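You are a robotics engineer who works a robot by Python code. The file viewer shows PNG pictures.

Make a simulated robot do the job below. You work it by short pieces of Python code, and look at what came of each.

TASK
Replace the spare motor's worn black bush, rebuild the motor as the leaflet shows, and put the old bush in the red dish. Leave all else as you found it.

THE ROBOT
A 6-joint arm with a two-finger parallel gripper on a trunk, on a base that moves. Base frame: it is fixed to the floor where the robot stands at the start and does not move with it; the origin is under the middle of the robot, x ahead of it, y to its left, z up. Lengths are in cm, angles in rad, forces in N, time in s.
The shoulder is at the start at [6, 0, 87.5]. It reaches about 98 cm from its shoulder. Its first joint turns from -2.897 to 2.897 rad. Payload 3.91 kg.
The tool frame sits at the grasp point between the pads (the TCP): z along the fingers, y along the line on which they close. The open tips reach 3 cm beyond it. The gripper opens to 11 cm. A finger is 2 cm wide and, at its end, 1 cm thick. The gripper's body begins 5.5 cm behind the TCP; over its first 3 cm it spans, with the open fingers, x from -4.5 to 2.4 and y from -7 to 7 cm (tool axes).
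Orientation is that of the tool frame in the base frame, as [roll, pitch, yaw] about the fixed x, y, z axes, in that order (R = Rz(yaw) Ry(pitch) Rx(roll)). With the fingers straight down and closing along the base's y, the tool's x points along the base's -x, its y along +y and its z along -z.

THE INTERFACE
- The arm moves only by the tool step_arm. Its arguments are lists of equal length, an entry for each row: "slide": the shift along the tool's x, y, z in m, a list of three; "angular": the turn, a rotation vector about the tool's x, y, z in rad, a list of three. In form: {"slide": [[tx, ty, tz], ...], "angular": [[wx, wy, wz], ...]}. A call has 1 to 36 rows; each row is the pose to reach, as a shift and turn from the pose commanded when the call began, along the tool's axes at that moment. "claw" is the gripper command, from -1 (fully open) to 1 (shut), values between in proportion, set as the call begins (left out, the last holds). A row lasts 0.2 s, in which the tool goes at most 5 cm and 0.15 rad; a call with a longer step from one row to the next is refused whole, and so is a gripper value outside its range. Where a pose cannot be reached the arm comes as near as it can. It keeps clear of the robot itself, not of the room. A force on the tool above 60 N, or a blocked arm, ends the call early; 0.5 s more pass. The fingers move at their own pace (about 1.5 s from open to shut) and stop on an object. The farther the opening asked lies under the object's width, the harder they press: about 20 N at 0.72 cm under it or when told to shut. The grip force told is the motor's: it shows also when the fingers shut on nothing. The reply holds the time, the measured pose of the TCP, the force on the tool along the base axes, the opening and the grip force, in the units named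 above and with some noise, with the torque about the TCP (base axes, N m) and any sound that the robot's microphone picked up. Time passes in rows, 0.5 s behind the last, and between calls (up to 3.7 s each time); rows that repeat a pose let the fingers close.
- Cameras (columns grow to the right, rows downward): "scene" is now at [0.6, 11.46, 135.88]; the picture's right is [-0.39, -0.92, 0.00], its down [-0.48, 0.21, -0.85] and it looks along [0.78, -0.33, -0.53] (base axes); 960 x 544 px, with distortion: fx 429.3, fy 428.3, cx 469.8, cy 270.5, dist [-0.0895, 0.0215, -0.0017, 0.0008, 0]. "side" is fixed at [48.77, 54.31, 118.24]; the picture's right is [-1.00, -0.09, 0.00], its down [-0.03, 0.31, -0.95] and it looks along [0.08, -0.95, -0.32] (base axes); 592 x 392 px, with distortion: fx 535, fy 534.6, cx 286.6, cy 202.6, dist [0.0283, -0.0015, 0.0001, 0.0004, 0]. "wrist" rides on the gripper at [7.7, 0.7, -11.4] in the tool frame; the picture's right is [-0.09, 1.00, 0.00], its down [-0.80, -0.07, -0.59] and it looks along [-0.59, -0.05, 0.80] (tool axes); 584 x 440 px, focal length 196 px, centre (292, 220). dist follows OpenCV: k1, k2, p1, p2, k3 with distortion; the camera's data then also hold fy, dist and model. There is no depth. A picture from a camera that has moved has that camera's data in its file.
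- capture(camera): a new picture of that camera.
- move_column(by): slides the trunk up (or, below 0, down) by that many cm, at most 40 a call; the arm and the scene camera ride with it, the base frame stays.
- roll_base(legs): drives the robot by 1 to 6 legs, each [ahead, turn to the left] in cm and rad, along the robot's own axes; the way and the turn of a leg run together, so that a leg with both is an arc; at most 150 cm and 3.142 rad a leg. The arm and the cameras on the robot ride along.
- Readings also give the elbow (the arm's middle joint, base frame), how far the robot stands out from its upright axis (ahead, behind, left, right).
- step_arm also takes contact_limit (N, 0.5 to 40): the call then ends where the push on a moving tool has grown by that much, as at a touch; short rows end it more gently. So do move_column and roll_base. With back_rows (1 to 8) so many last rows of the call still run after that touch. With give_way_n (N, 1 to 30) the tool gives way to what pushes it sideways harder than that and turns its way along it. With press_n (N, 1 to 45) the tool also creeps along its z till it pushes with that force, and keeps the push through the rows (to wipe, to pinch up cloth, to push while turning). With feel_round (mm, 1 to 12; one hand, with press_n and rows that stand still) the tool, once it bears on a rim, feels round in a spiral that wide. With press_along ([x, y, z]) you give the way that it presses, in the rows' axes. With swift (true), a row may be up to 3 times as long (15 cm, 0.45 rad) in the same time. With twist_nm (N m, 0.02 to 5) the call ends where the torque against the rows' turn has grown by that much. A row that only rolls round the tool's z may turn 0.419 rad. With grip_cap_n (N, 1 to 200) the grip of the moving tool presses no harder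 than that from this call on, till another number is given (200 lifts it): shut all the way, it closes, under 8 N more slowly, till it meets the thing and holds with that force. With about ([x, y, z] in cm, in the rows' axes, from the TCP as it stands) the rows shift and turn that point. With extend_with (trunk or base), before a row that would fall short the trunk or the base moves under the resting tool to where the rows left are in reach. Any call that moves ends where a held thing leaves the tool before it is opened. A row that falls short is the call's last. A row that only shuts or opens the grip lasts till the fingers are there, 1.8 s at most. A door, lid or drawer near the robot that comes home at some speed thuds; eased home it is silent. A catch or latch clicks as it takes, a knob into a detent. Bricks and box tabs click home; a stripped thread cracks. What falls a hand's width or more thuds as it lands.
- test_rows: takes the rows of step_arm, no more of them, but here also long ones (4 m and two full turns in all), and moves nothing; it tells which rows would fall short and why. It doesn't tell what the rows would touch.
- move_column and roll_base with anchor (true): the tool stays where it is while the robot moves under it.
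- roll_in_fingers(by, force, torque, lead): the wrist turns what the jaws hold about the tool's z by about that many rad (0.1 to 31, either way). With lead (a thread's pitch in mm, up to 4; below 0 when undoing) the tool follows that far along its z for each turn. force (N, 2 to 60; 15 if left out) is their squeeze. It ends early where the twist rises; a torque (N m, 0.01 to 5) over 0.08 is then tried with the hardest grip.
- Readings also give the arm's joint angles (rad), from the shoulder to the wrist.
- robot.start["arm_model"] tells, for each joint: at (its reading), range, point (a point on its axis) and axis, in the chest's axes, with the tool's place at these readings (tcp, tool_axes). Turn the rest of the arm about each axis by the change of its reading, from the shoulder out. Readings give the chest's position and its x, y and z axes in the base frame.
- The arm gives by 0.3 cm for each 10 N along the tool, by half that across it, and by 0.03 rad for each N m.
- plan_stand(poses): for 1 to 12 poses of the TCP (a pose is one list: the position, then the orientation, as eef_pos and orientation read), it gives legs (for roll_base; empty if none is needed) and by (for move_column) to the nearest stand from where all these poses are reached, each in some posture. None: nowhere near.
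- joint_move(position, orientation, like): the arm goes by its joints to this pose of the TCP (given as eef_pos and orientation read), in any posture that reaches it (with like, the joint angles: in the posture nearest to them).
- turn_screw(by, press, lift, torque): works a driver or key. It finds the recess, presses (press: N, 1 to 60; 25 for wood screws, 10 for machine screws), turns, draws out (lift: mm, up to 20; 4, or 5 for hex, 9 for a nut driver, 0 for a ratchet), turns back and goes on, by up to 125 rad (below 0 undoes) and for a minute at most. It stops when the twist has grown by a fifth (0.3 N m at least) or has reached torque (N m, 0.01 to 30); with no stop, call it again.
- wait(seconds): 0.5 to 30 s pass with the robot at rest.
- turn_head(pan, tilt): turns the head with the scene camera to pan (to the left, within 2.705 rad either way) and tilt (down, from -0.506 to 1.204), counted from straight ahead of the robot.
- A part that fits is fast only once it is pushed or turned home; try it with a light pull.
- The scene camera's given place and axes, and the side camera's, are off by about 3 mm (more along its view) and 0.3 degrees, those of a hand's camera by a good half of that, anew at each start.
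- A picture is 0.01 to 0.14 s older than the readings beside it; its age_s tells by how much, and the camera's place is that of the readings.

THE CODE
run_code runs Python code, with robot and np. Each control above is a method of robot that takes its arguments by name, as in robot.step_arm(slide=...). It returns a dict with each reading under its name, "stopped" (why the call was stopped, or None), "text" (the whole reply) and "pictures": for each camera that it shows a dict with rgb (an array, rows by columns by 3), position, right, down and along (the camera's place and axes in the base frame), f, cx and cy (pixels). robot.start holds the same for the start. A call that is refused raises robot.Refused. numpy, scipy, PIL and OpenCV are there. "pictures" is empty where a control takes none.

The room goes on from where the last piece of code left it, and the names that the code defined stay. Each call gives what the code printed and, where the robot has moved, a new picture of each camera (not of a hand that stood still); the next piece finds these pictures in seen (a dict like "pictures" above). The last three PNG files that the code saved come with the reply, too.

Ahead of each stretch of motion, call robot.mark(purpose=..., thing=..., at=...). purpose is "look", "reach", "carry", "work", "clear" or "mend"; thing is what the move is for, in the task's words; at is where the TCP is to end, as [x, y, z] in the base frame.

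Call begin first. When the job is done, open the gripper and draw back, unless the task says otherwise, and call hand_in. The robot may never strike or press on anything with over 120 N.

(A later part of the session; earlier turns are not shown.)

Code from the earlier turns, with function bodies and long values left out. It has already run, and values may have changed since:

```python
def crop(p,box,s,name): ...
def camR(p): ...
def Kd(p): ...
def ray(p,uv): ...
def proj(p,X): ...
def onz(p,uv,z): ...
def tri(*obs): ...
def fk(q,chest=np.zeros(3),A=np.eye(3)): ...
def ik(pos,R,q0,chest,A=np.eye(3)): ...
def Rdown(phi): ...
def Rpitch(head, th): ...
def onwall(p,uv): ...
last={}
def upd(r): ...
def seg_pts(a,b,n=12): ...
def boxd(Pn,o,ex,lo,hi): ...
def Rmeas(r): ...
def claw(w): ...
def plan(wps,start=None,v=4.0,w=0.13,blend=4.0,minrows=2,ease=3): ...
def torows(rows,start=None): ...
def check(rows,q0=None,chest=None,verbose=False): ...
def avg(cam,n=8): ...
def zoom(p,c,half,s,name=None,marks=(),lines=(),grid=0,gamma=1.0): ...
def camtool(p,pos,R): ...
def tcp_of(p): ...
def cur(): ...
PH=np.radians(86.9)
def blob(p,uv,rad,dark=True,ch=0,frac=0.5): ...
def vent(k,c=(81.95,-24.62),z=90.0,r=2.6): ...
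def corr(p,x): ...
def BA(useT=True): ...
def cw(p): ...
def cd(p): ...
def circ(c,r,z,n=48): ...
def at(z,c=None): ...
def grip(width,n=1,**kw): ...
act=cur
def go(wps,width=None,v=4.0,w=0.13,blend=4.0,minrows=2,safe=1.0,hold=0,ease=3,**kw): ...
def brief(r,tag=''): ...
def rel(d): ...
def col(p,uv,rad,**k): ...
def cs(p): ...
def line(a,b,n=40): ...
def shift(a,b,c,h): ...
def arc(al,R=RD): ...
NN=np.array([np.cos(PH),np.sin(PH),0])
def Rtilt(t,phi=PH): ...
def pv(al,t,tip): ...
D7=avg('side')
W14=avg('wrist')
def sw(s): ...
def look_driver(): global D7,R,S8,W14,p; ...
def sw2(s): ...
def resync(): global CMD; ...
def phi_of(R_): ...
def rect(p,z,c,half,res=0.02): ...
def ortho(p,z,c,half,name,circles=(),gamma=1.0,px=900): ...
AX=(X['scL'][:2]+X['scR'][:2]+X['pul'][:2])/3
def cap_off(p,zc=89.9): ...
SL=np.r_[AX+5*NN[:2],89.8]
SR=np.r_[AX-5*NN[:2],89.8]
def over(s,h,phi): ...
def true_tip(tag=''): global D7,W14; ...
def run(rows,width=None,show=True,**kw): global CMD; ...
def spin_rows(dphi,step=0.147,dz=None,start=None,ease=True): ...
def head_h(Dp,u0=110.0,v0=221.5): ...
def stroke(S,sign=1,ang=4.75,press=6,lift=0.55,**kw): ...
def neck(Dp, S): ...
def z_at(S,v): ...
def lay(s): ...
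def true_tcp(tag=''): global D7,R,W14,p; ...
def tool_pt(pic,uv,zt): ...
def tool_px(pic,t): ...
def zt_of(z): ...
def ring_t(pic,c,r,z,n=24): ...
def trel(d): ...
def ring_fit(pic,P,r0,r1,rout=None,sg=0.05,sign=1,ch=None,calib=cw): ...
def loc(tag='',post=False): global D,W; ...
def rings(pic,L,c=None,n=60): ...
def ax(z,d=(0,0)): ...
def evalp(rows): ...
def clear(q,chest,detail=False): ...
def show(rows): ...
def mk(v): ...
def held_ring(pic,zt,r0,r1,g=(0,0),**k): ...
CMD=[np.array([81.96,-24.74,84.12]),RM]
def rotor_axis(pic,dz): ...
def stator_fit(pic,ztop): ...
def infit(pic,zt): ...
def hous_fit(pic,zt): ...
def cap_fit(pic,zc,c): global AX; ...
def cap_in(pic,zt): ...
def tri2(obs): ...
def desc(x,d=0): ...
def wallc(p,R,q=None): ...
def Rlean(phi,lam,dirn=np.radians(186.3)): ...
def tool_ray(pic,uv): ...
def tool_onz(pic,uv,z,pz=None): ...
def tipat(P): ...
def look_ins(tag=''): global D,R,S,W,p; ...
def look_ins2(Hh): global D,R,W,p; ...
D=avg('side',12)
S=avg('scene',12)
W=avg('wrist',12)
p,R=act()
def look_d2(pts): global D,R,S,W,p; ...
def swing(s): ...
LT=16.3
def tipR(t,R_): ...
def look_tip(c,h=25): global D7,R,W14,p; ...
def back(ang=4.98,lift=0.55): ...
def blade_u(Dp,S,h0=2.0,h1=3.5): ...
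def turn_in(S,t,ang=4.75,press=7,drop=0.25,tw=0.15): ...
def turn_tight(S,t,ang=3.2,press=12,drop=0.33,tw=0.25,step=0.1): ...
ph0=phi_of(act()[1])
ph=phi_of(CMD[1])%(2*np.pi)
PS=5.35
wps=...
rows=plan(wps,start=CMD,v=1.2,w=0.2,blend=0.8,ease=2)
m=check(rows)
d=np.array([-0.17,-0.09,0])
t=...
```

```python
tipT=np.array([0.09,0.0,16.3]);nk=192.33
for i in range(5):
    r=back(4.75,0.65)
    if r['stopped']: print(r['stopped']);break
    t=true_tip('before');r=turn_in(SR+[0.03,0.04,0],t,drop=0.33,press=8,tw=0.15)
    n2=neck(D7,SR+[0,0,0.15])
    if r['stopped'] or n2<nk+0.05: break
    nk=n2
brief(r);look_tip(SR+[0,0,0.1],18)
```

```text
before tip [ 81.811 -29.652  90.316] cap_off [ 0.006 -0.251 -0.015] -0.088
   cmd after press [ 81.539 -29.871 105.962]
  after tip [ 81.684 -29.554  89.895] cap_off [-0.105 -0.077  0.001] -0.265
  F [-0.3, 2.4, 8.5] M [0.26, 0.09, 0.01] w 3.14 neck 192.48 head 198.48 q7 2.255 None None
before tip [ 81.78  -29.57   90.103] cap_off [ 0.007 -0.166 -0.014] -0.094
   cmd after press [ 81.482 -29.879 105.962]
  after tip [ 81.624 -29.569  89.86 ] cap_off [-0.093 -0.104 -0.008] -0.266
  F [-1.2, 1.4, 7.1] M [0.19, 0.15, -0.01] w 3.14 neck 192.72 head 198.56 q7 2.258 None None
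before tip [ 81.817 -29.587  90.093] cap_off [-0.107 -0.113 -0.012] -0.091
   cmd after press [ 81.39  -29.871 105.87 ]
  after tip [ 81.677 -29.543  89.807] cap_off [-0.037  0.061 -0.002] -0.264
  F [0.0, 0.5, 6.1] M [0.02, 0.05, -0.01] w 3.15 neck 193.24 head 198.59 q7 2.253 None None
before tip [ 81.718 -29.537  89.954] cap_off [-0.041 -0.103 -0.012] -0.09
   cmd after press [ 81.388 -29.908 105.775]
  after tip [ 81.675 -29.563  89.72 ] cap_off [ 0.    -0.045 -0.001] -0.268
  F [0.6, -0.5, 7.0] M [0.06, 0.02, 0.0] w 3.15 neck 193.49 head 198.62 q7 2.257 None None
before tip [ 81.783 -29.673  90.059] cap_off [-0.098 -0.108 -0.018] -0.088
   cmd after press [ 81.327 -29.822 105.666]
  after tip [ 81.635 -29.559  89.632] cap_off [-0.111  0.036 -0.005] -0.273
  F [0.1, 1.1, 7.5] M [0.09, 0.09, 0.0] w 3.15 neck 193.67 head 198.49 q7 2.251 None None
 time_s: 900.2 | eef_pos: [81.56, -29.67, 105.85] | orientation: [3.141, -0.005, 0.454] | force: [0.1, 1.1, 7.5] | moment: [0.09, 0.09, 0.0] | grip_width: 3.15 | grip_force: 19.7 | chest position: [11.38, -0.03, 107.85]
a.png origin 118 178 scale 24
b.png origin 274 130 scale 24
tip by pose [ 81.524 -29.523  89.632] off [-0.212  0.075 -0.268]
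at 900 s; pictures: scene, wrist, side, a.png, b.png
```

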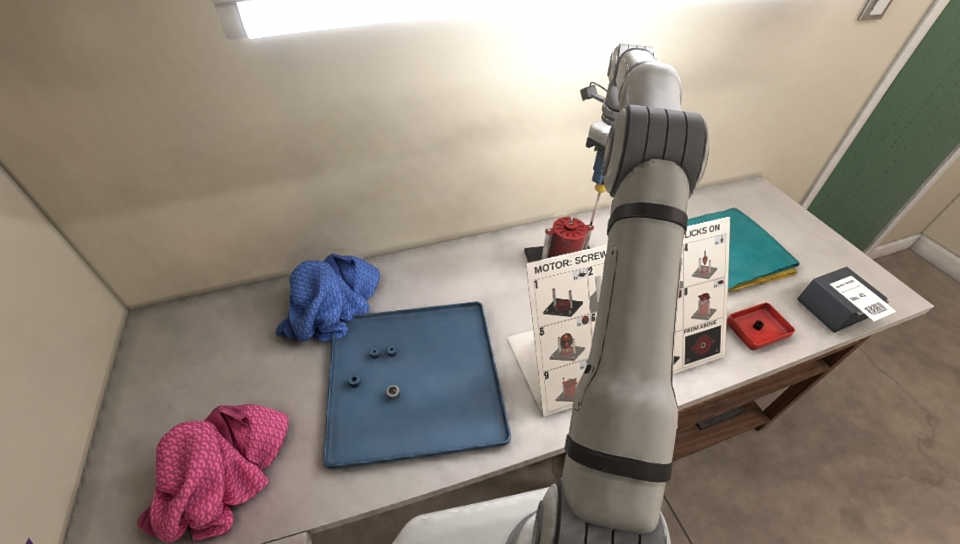

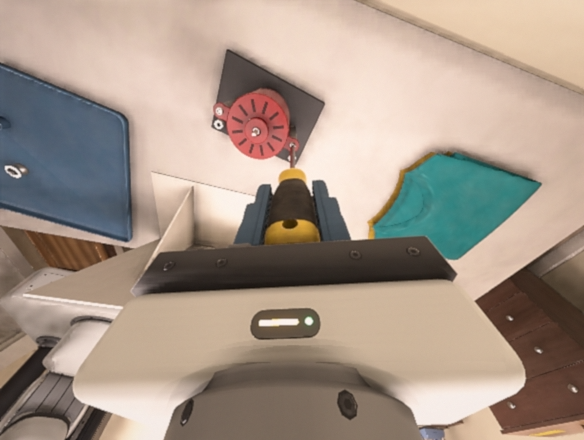

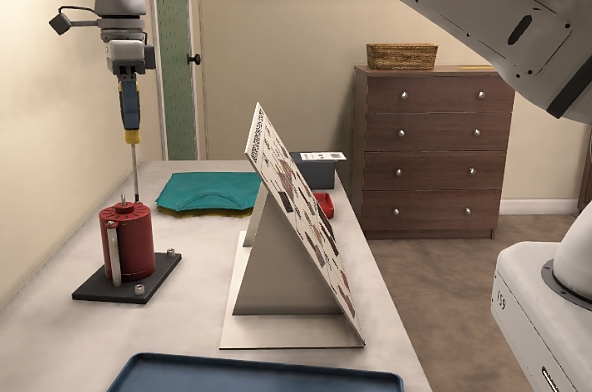

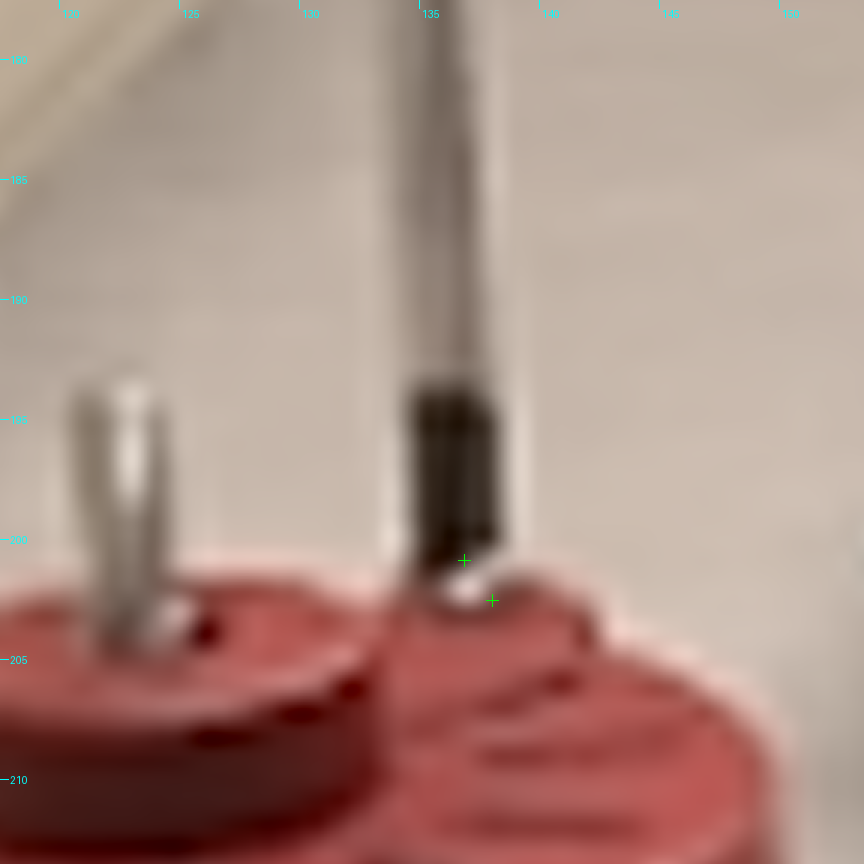

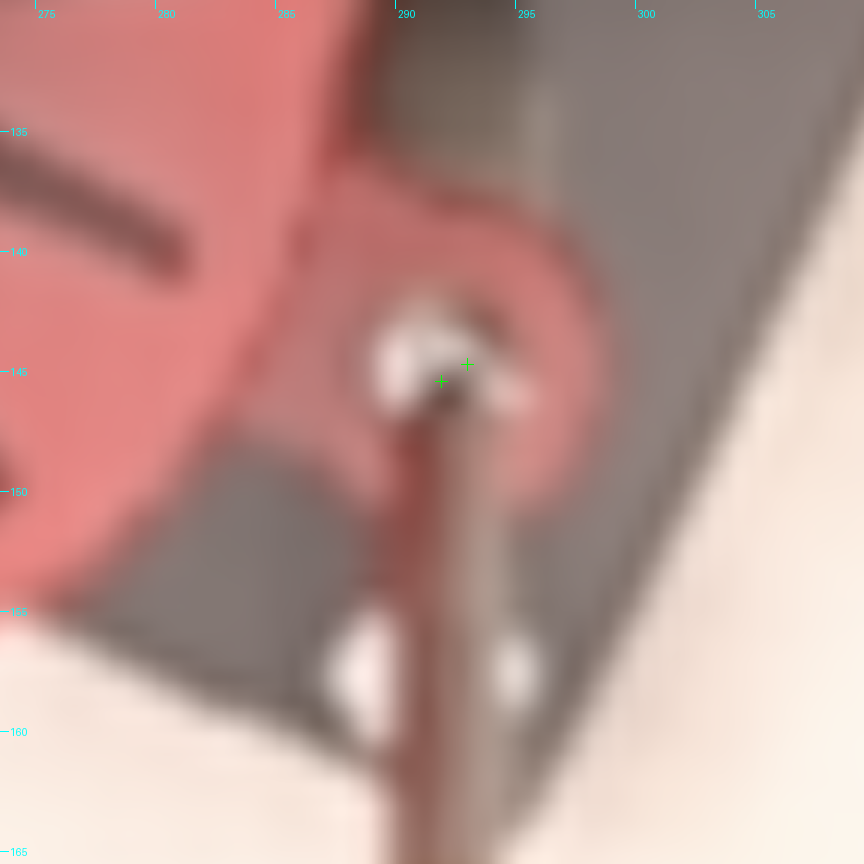

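```python
for i in range(2):
    r=back(4.75,0.65)
    if r['stopped']: print(r['stopped']);break
    t=true_tip('before');r=turn_in(SR+[0.08,0.03,0],t,drop=0.33,press=11,tw=0.2)
    if r['stopped']: break
brief(r)
if r['stopped'] and 'torque' in r['stopped'] and last['joint angles'][6]<2.3:
    ph0=phi_of(act()[1])
    r=run([tuple(CMD)]*4+spin_rows(-0.6,step=0.025),press_n=12,twist_nm=0.3)
    t=true_tip('after');print('turned',ph0-phi_of(act()[1]),'neck',neck(D7,SR+[0,0,0.15]))
look_tip(SR+[0,0,0.1],18)
```

```text
before tip [ 81.623 -29.517  89.84 ] cap_off [-0.01  -0.212 -0.013] -0.092
   (command reset to the measured pose) stopped in row 31: the torque grew by the amount asked; the commanded pose is now the measured one
  after tip [ 81.713 -29.633  89.669] cap_off [-0.033 -0.039  0.001] -0.291
  F [-1.0, 0.5, 1.1] M [0.01, 0.04, 0.0] w 3.15 neck 193.53 head 198.16 q7 1.398 stopped in row 31: the torque grew by the amount asked; the commanded pose is now the measured one None
 time_s: 911.7 | eef_pos: [81.76, -29.74, 105.95] | orientation: [-3.136, 0.001, 1.312] | force: [-1.0, 0.5, 1.1] | moment: [0.01, 0.04, 0.0] | grip_width: 3.15 | grip_force: 19.9 | chest position: [11.41, -0.03, 107.83] | stopped in row 31: the torque grew by the amount asked; the commanded pose is now the measured one
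 time_s: 916.2 | eef_pos: [81.78, -29.79, 106.04] | orientation: [-3.134, -0.002, 1.056] | force: [-0.9, 0.8, 0.1] | moment: [0.03, 0.13, 0.06] | grip_width: 3.15 | grip_force: 20.3 | chest position: [11.39, -0.04, 107.83] | stopped in row 16: the torque grew by the amount asked; the commanded pose is now the measured one
   act [ 81.639 -29.748 105.934] act-cmd [-0.036  0.056 -0.025] [-0.     0.001  0.346]
   (command reset to the measured pose) stopped in row 16: the torque grew by the amount asked; the commanded pose is now the measured one
after tip [ 81.689 -29.618  89.635] cap_off [-0.117  0.015  0.001] -0.288
turned 0.25386519826263276 neck 193.81
a.png origin 118 178 scale 24
b.png origin 274 130 scale 24
tip by pose [ 81.573 -29.602  89.635] off [-0.163 -0.004 -0.265]
at 916 s; pictures: scene, wrist, side, a.png, b.png
```

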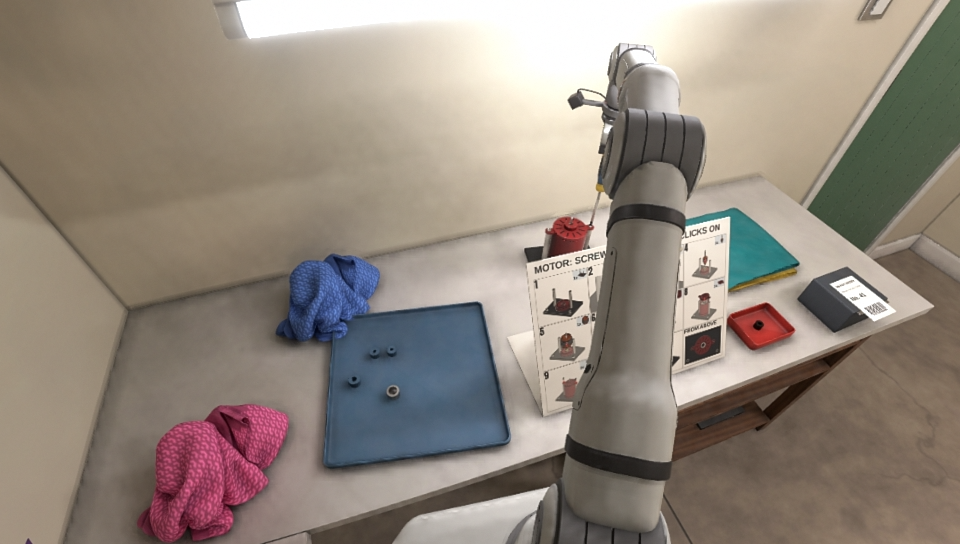

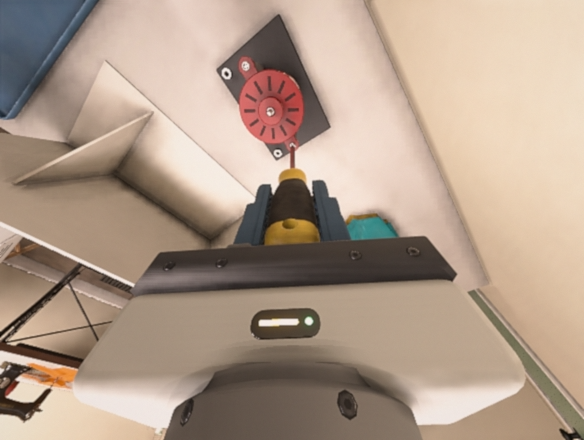

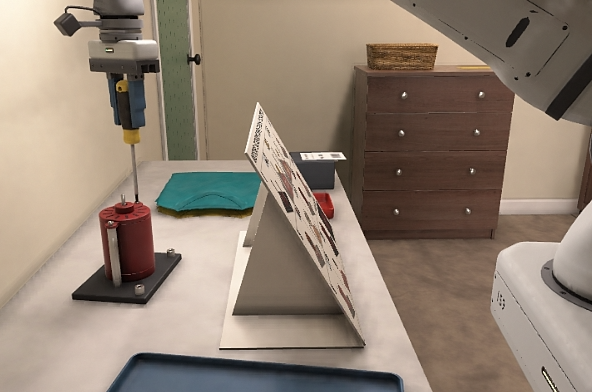

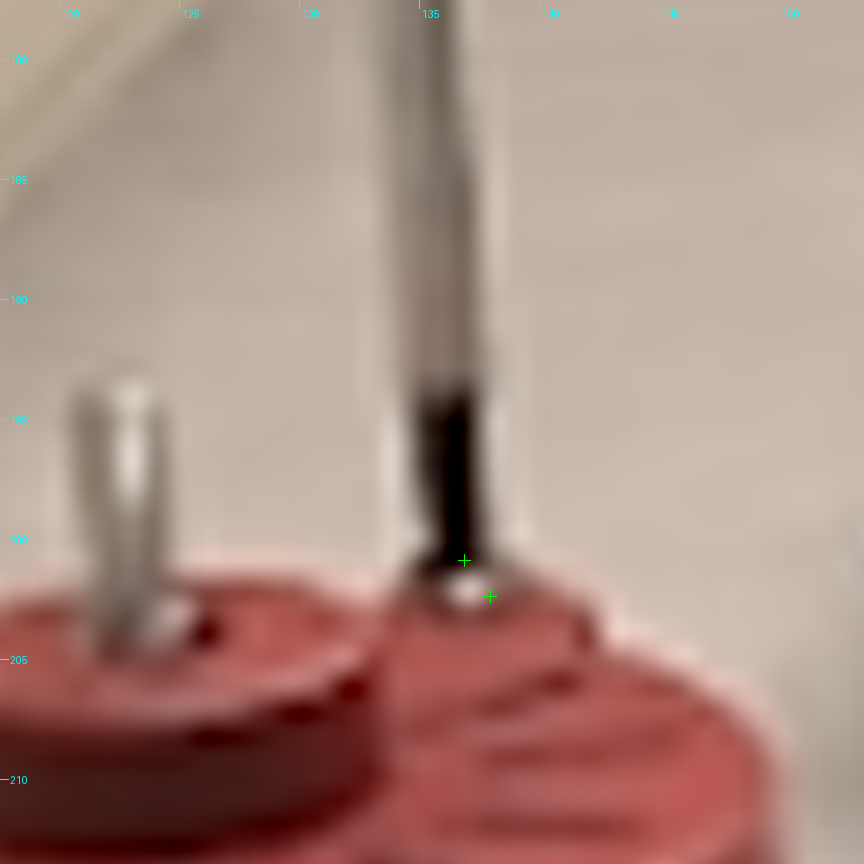

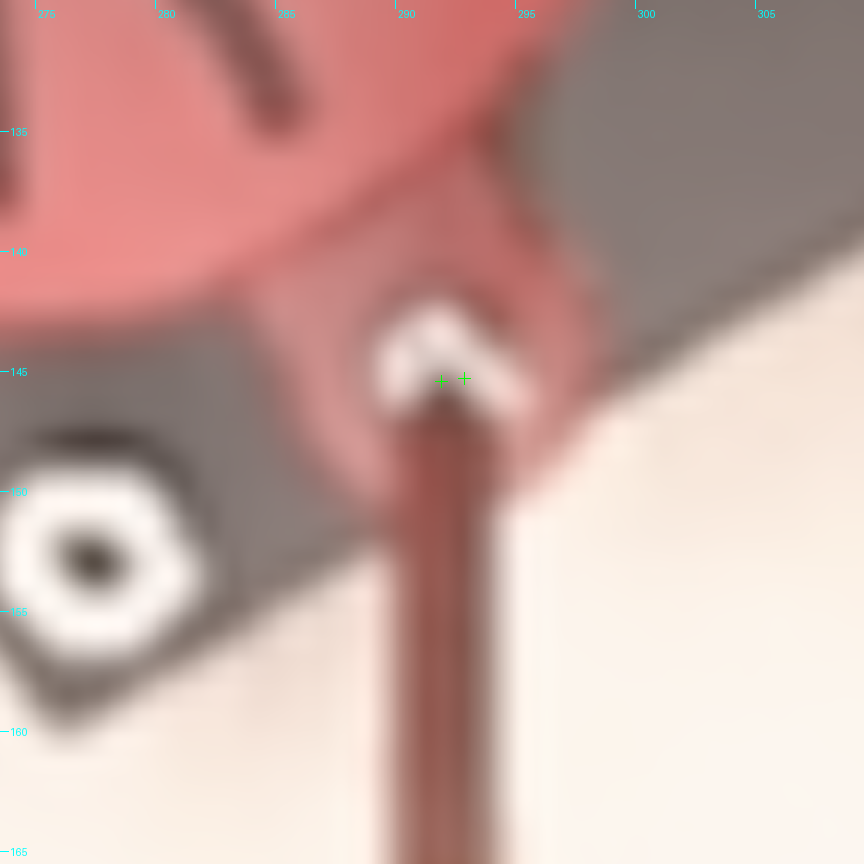

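```python
TS=np.array([82.58,-15.30,78.0]);Rl=Rtilt(np.radians(-11.3),PH+np.pi)
bias=np.array([0.06,0.16,0])+np.cross([0.008,0.001,0.001],Rl@tipT)*[1,1,0];print(bias)
e1=tipR(TS+[0,0,0.8]-bias,Rl)
robot.mark(purpose='carry',thing='screwdriver, to regrip it for laying down',at=[float(v) for v in e1[0]-[0,0,0.8]])
ph=phi_of(CMD[1])%(2*np.pi);P2=PH+np.pi
wps=[rel([0,0,1.5]),over(np.r_[AX,89.8]+[-2.6,-2.3,0],1.9,ph+(P2-ph)*0.2),over(np.r_[AX,89.8]+[-2.6,4,0],1.9,ph+(P2-ph)*0.55),tipR([82.2,-15.4,90.5],Rdown(P2-0.3)),tipR([82.5,-15.3,82.5],Rtilt(np.radians(-4),P2)),e1]
rows=plan(wps,start=CMD,v=2.0,w=0.14,blend=1.2,ease=2);m=check(rows);print(m);assert min(m['leaflet'],m['lamp'],m['wall'])>2
print(np.array([p_+R_@tipT for p_,R_ in rows]).round(1)[::2])
r=run(rows)
r=go([rel([0,0,-1.3])],v=0.14,ease=1,contact_limit=2.5)
look_d2([(0,0,-2.9),(0,0,0.8),(0,0,5.1),tipT])
```

```text
[0.041 0.288 0.   ]
{'leaflet': 13.08, 'lamp': 3.45, 'shelf': 9.49, 'wall': 6.48, 'err': 0.0, 'dq': 0.13, 'q4max': 1.17, 'q7': (-1.95, 1.65), 'n': 33}
[[ 81.6 -29.6  90.4]
 [ 81.  -28.9  91.3]
 [ 80.2 -27.9  91.5]
 [ 79.4 -26.8  91.7]
 [ 79.4 -25.4  91.7]
 [ 79.4 -24.   91.7]
 [ 79.4 -22.7  91.7]
 [ 79.4 -21.3  91.7]
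 [ 79.7 -20.1  91.6]
 [ 80.2 -19.   91.3]
 [ 80.8 -17.9  91.1]
 [ 81.4 -16.9  90.8]
 [ 82.  -15.8  90.6]
 [ 82.3 -15.4  88. ]
 [ 82.5 -15.3  84.1]
 [ 82.5 -15.4  80.7]
 [ 82.5 -15.6  78.8]]
 time_s: 923.2 | eef_pos: [82.34, -18.55, 95.17] | orientation: [-3.135, 0.191, -1.624] | force: [-0.4, 2.6, 8.6] | moment: [-0.06, 0.13, 0.02] | grip_width: 3.15 | grip_force: 20.4 | chest position: [11.36, -0.02, 107.87]
   act [ 82.368 -18.513  95.155] act-cmd [-0.004  0.176  0.353] [-0.005 -0.007  0.002]
{'leaflet': 12.38, 'lamp': 8.85, 'shelf': 13.94, 'wall': 6.94, 'err': 0.0, 'dq': 0.0, 'q4max': 1.14, 'q7': (-1.95, -1.95), 'n': 11}
 time_s: 924.5 | eef_pos: [82.36, -18.56, 95.17] | orientation: [-3.135, 0.193, -1.624] | force: [0.4, 0.0, 2.3] | moment: [-0.03, -0.02, 0.02] | grip_width: 3.15 | grip_force: 20.6 | chest position: [11.42, -0.05, 107.84] | stopped in row 4: the force on the tool changed by as much as was asked; the commanded pose now lies on the row's line, as far along as the tool got
   act [ 82.384 -18.521  95.158] act-cmd [0.013 0.168 1.656] [-0.004 -0.007  0.001]
   cmd on line [ 82.371 -18.689  94.802]
a.png origin 50 155 scale 6
b.png origin 495 185 scale 10
c.png origin 237 130 scale 8
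at 924 s; pictures: scene, wrist, side, a.png, b.png, c.png
```

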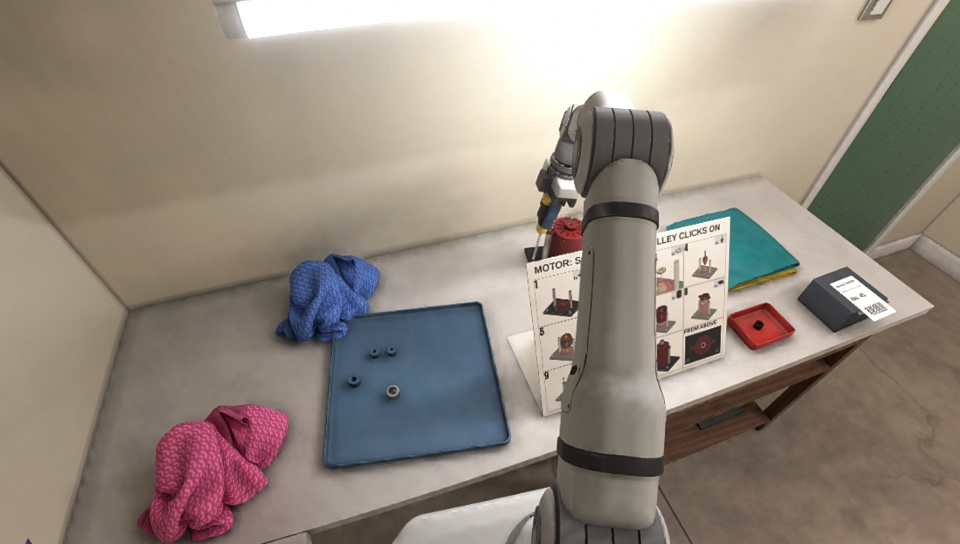

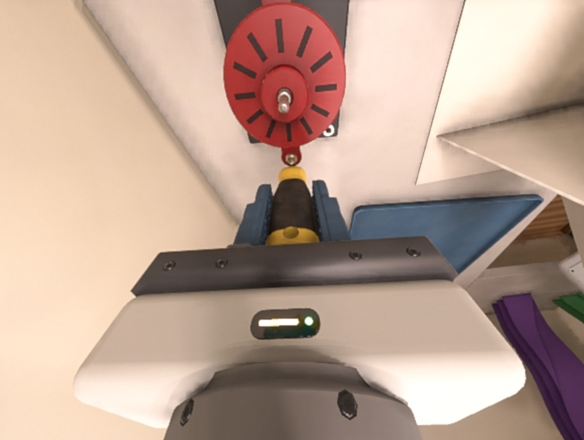

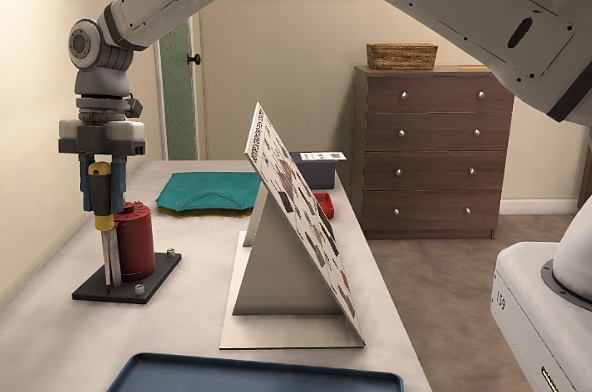

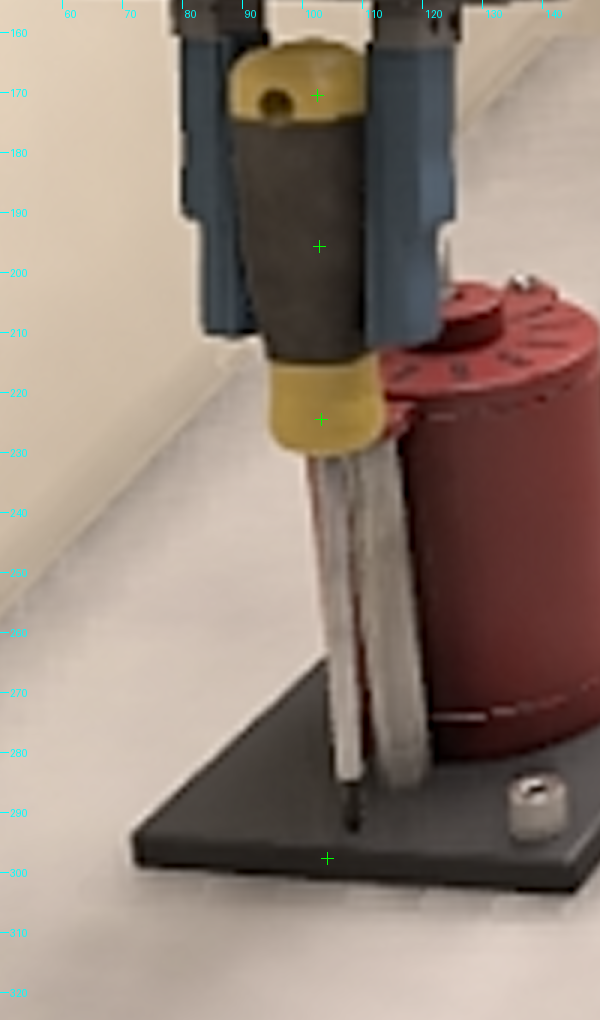

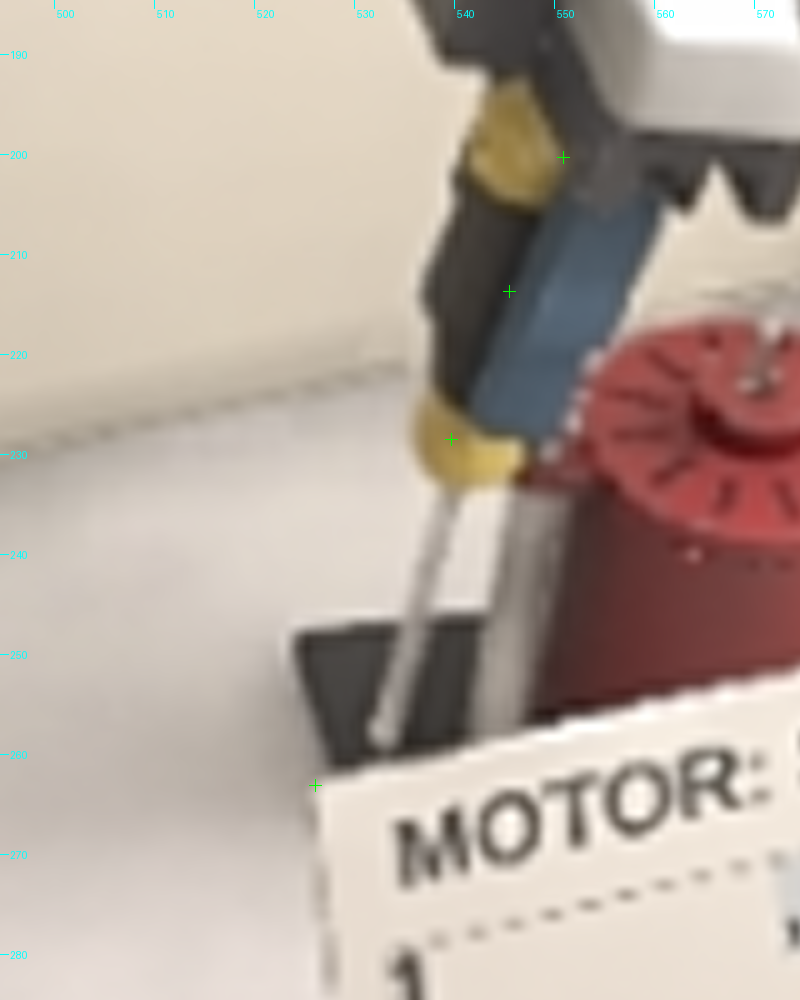

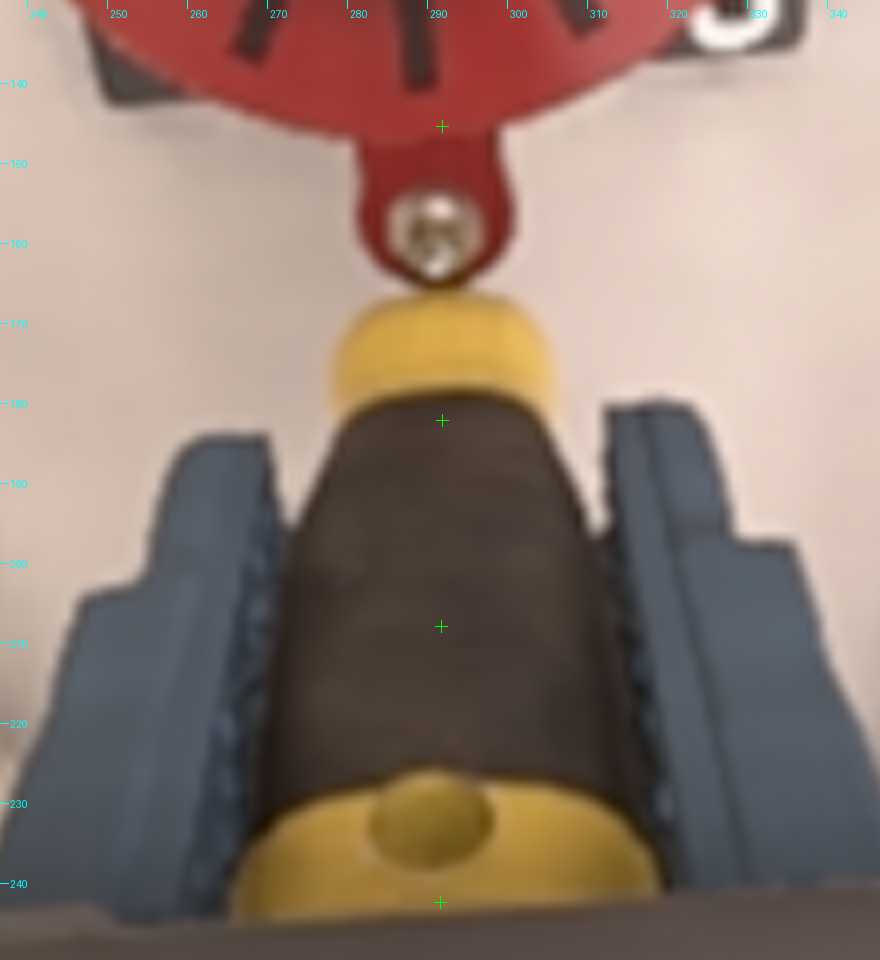

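```python
tp2=onz(cd(D),(108.4,293.6),78.87)
nk2,e0=tri((cd(D),(107.8,284.8)),(cs(S),(532.4,259.3)))
fe2,e2=tri((cd(D),(104.0,222.3)),(cs(S),(541.8,228.8)))
kn2,e3=tri((cd(D),(99.9,168.7)),(cs(S),(548.4,199.3)))
t=p-np.r_[cap_off(W)[0][:2],0];print(t,p,e0,e2,e3)
for nm,x in (('knob',kn2),('ferrule',fe2),('neck',nk2),('tip',tp2)): print(nm,x,R.T@(x-t),R.T@(x-p))
```

```text
[ 82.418 -18.493  95.158] [ 82.384 -18.521  95.158] [0.09, 0.09] [0.15, 0.15] [0.05, 0.05]
knob [ 82.368 -18.455  98.405] [-0.662  0.028 -3.179] [-0.69  -0.004 -3.173]
ferrule [ 82.414 -18.006  90.215] [0.476 0.066 4.943] [0.447 0.034 4.949]
neck [ 82.457 -16.873  80.511] [ 1.235  0.155 14.684] [ 1.207  0.122 14.69 ]
tip [ 82.769 -17.252  78.87 ] [ 1.908 -0.165 16.226] [ 1.879 -0.198 16.232]
at 924 s; pictures: none, as the robot has not moved
```

```python
tipT=np.array([1.41,0.06,16.15]);KT=np.array([-0.68,0.0,-3.18]);dlt=np.arctan2((tipT-KT)[0],(tipT-KT)[2]);print(np.degrees(dlt))
Rl=Rtilt(-np.radians(11.2)-dlt,PH+np.pi);print(np.degrees(np.arcsin((Rl@(tipT-KT))@NN/np.linalg.norm(tipT-KT))))
bias=np.array([0.05,0.2,0]);e1=tipR(TS+[0,0.05,1.45]-bias,Rl)
robot.mark(purpose='mend',thing='screwdriver, tip onto the table',at=[float(v) for v in e1[0]-[0,0,1.45]])
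wps=[rel([0,0.45,0.85]),e1]
rows=plan(wps,start=CMD,v=0.4,w=0.025,blend=0.3,ease=1)
print(np.array([np.r_[p_+R_@tipT,p_+R_@np.array([0.42,0,5.8])] for p_,R_ in rows]).round(2))
r=run(rows+[rows[-1]])
look_d2([KT,(0.35,0.03,4.95),tipT])
```

```text
6.17096694349637
11.199945979630648
[[ 82.41 -16.8   78.88  82.41 -17.86  89.23]
 [ 82.41 -16.63  79.21  82.41 -17.69  89.55]
 [ 82.41 -16.52  79.46  82.41 -17.58  89.8 ]
 [ 82.43 -16.24  79.5   82.42 -17.53  89.82]
 [ 82.46 -16.02  79.48  82.44 -17.55  89.76]
 [ 82.49 -15.8   79.46  82.45 -17.57  89.71]
 [ 82.51 -15.58  79.45  82.47 -17.58  89.65]
 [ 82.53 -15.45  79.45  82.47 -17.6   89.62]]
 time_s: 926.6 | eef_pos: [82.56, -18.85, 95.49] | orientation: [-3.135, 0.306, -1.623] | force: [0.1, 0.3, -1.0] | moment: [-0.02, 0.01, -0.01] | grip_width: 3.15 | grip_force: 19.8 | chest position: [11.4, -0.01, 107.93]
   act [ 82.53  -18.935  95.517] act-cmd [ 0.129 -0.011  0.232] [ 0.002 -0.006  0.002]
a.png origin 50 155 scale 6
b.png origin 495 185 scale 10
c.png origin 237 130 scale 8
at 927 s; pictures: scene, wrist, side, a.png, b.png, c.png
```

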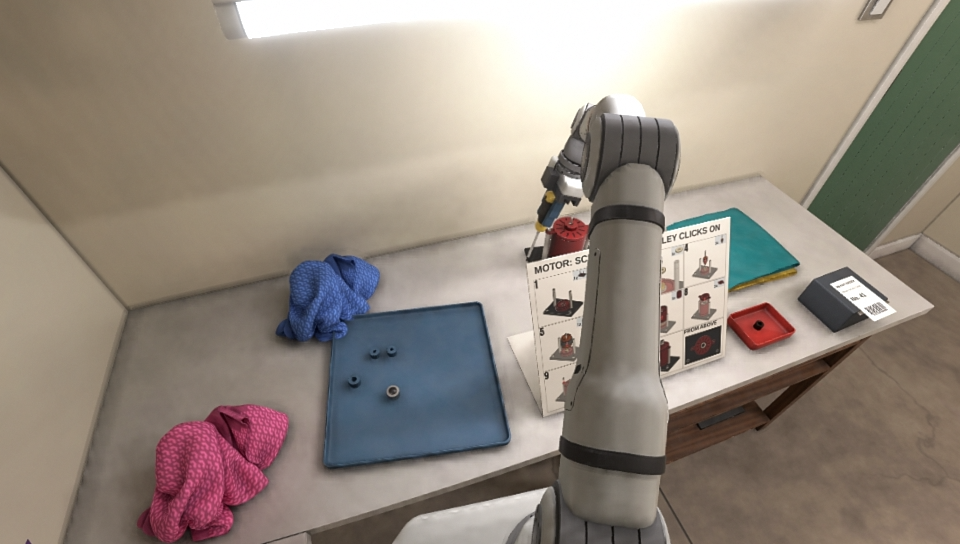

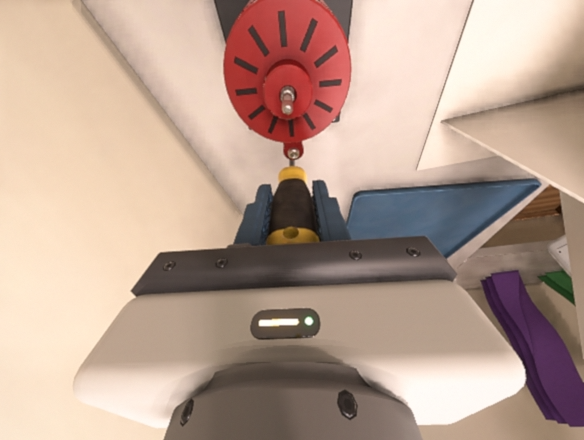

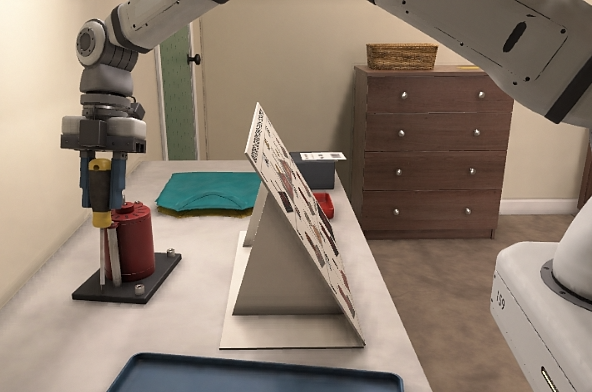

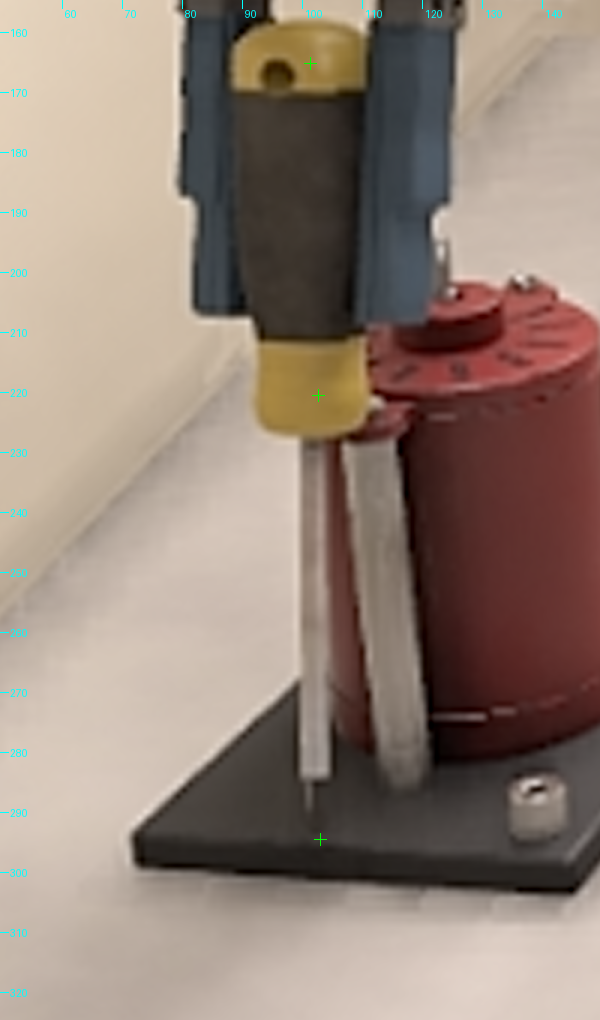

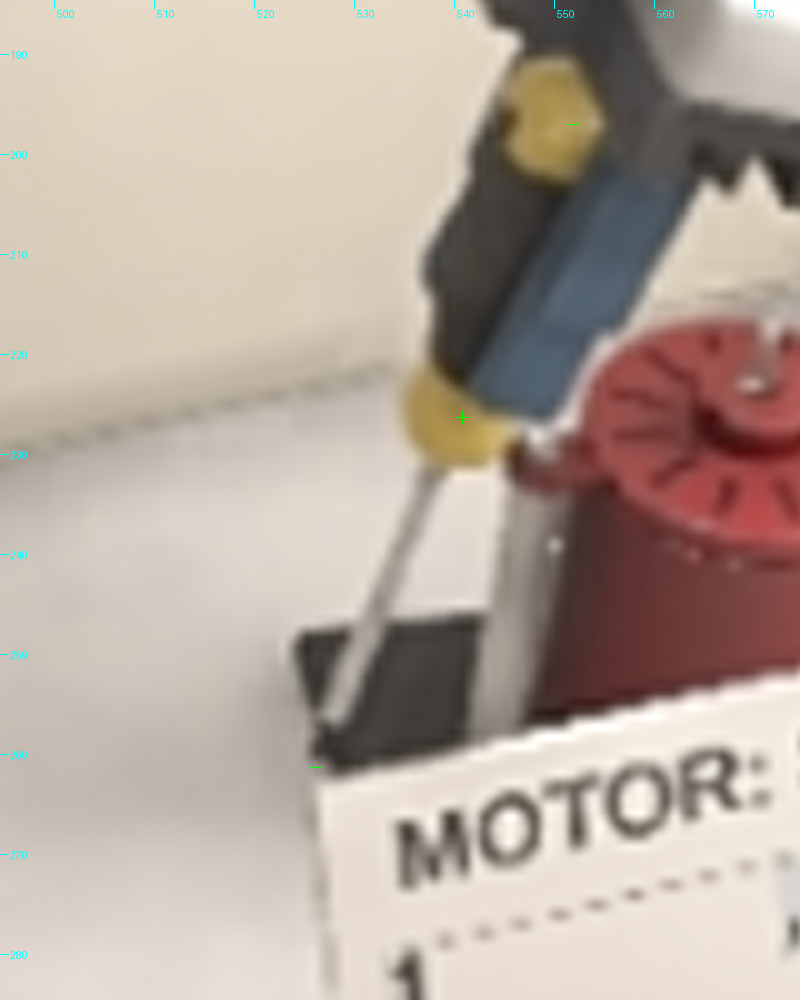

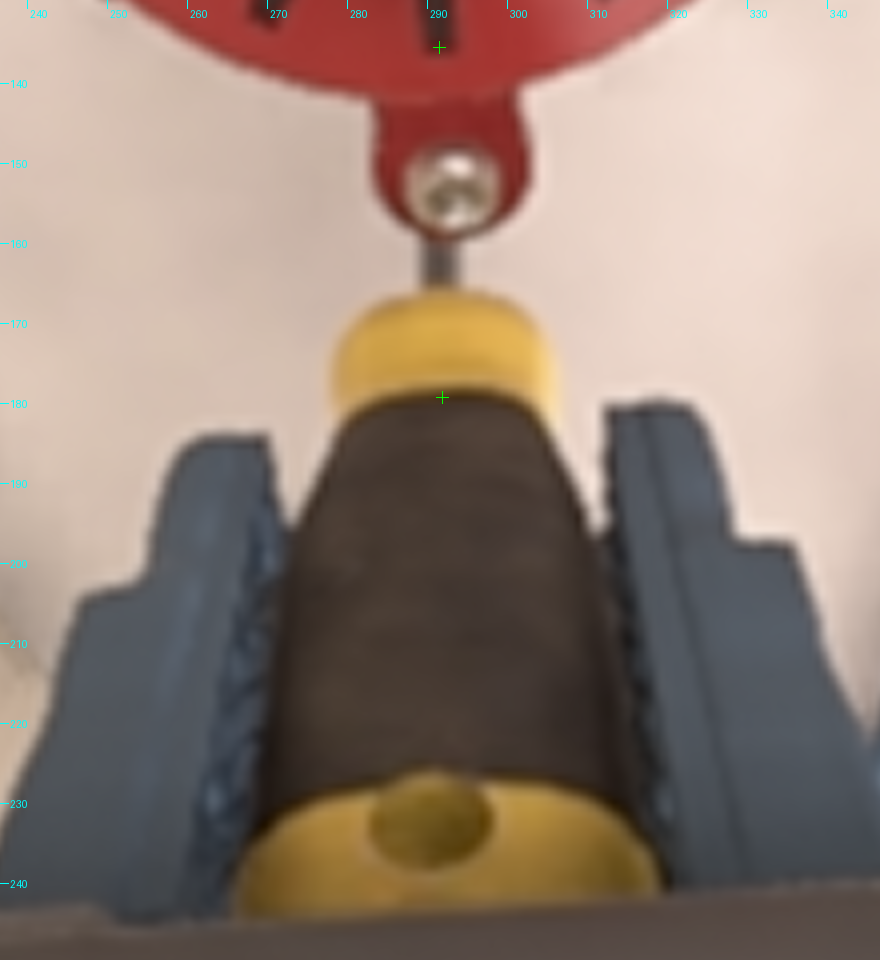

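```python
print(tri((cd(D),(102.2,284.2)),(cs(S),(527.6,257.0))))
p1=rel([-0.10,0.10,-1.25])[0];Rc=CMD[1]
rows=plan([(p1,Rc)],start=CMD,v=0.35,ease=1)+plan([(p1-[0,0,1.1],Rc)],start=(p1,Rc),v=0.12,ease=1)
r=run(rows,contact_limit=2.5)
look_d2([KT,(0.35,0.03,4.95),tipT])
```

```text
(array([ 82.744, -15.644,  81.243]), [0.07, 0.07])
 time_s: 929.6 | eef_pos: [82.4, -18.89, 93.7] | orientation: [-3.135, 0.306, -1.623] | force: [0.2, 0.7, -1.3] | moment: [0.0, 0.01, 0.03] | grip_width: 3.15 | grip_force: 20.1 | chest position: [11.38, -0.0, 107.93] | stopped in row 13: the force on the tool changed by as much as was asked; the commanded pose now lies on the row's line, as far along as the tool got
   act [ 82.557 -18.93   93.691] act-cmd [ 0.255 -0.106  0.756] [ 0.002 -0.007  0.002]
   cmd on line [ 82.302 -18.824  93.697]
a.png origin 50 155 scale 6
b.png origin 495 185 scale 10
c.png origin 237 130 scale 8
at 930 s; pictures: scene, wrist, side, a.png, b.png, c.png
```

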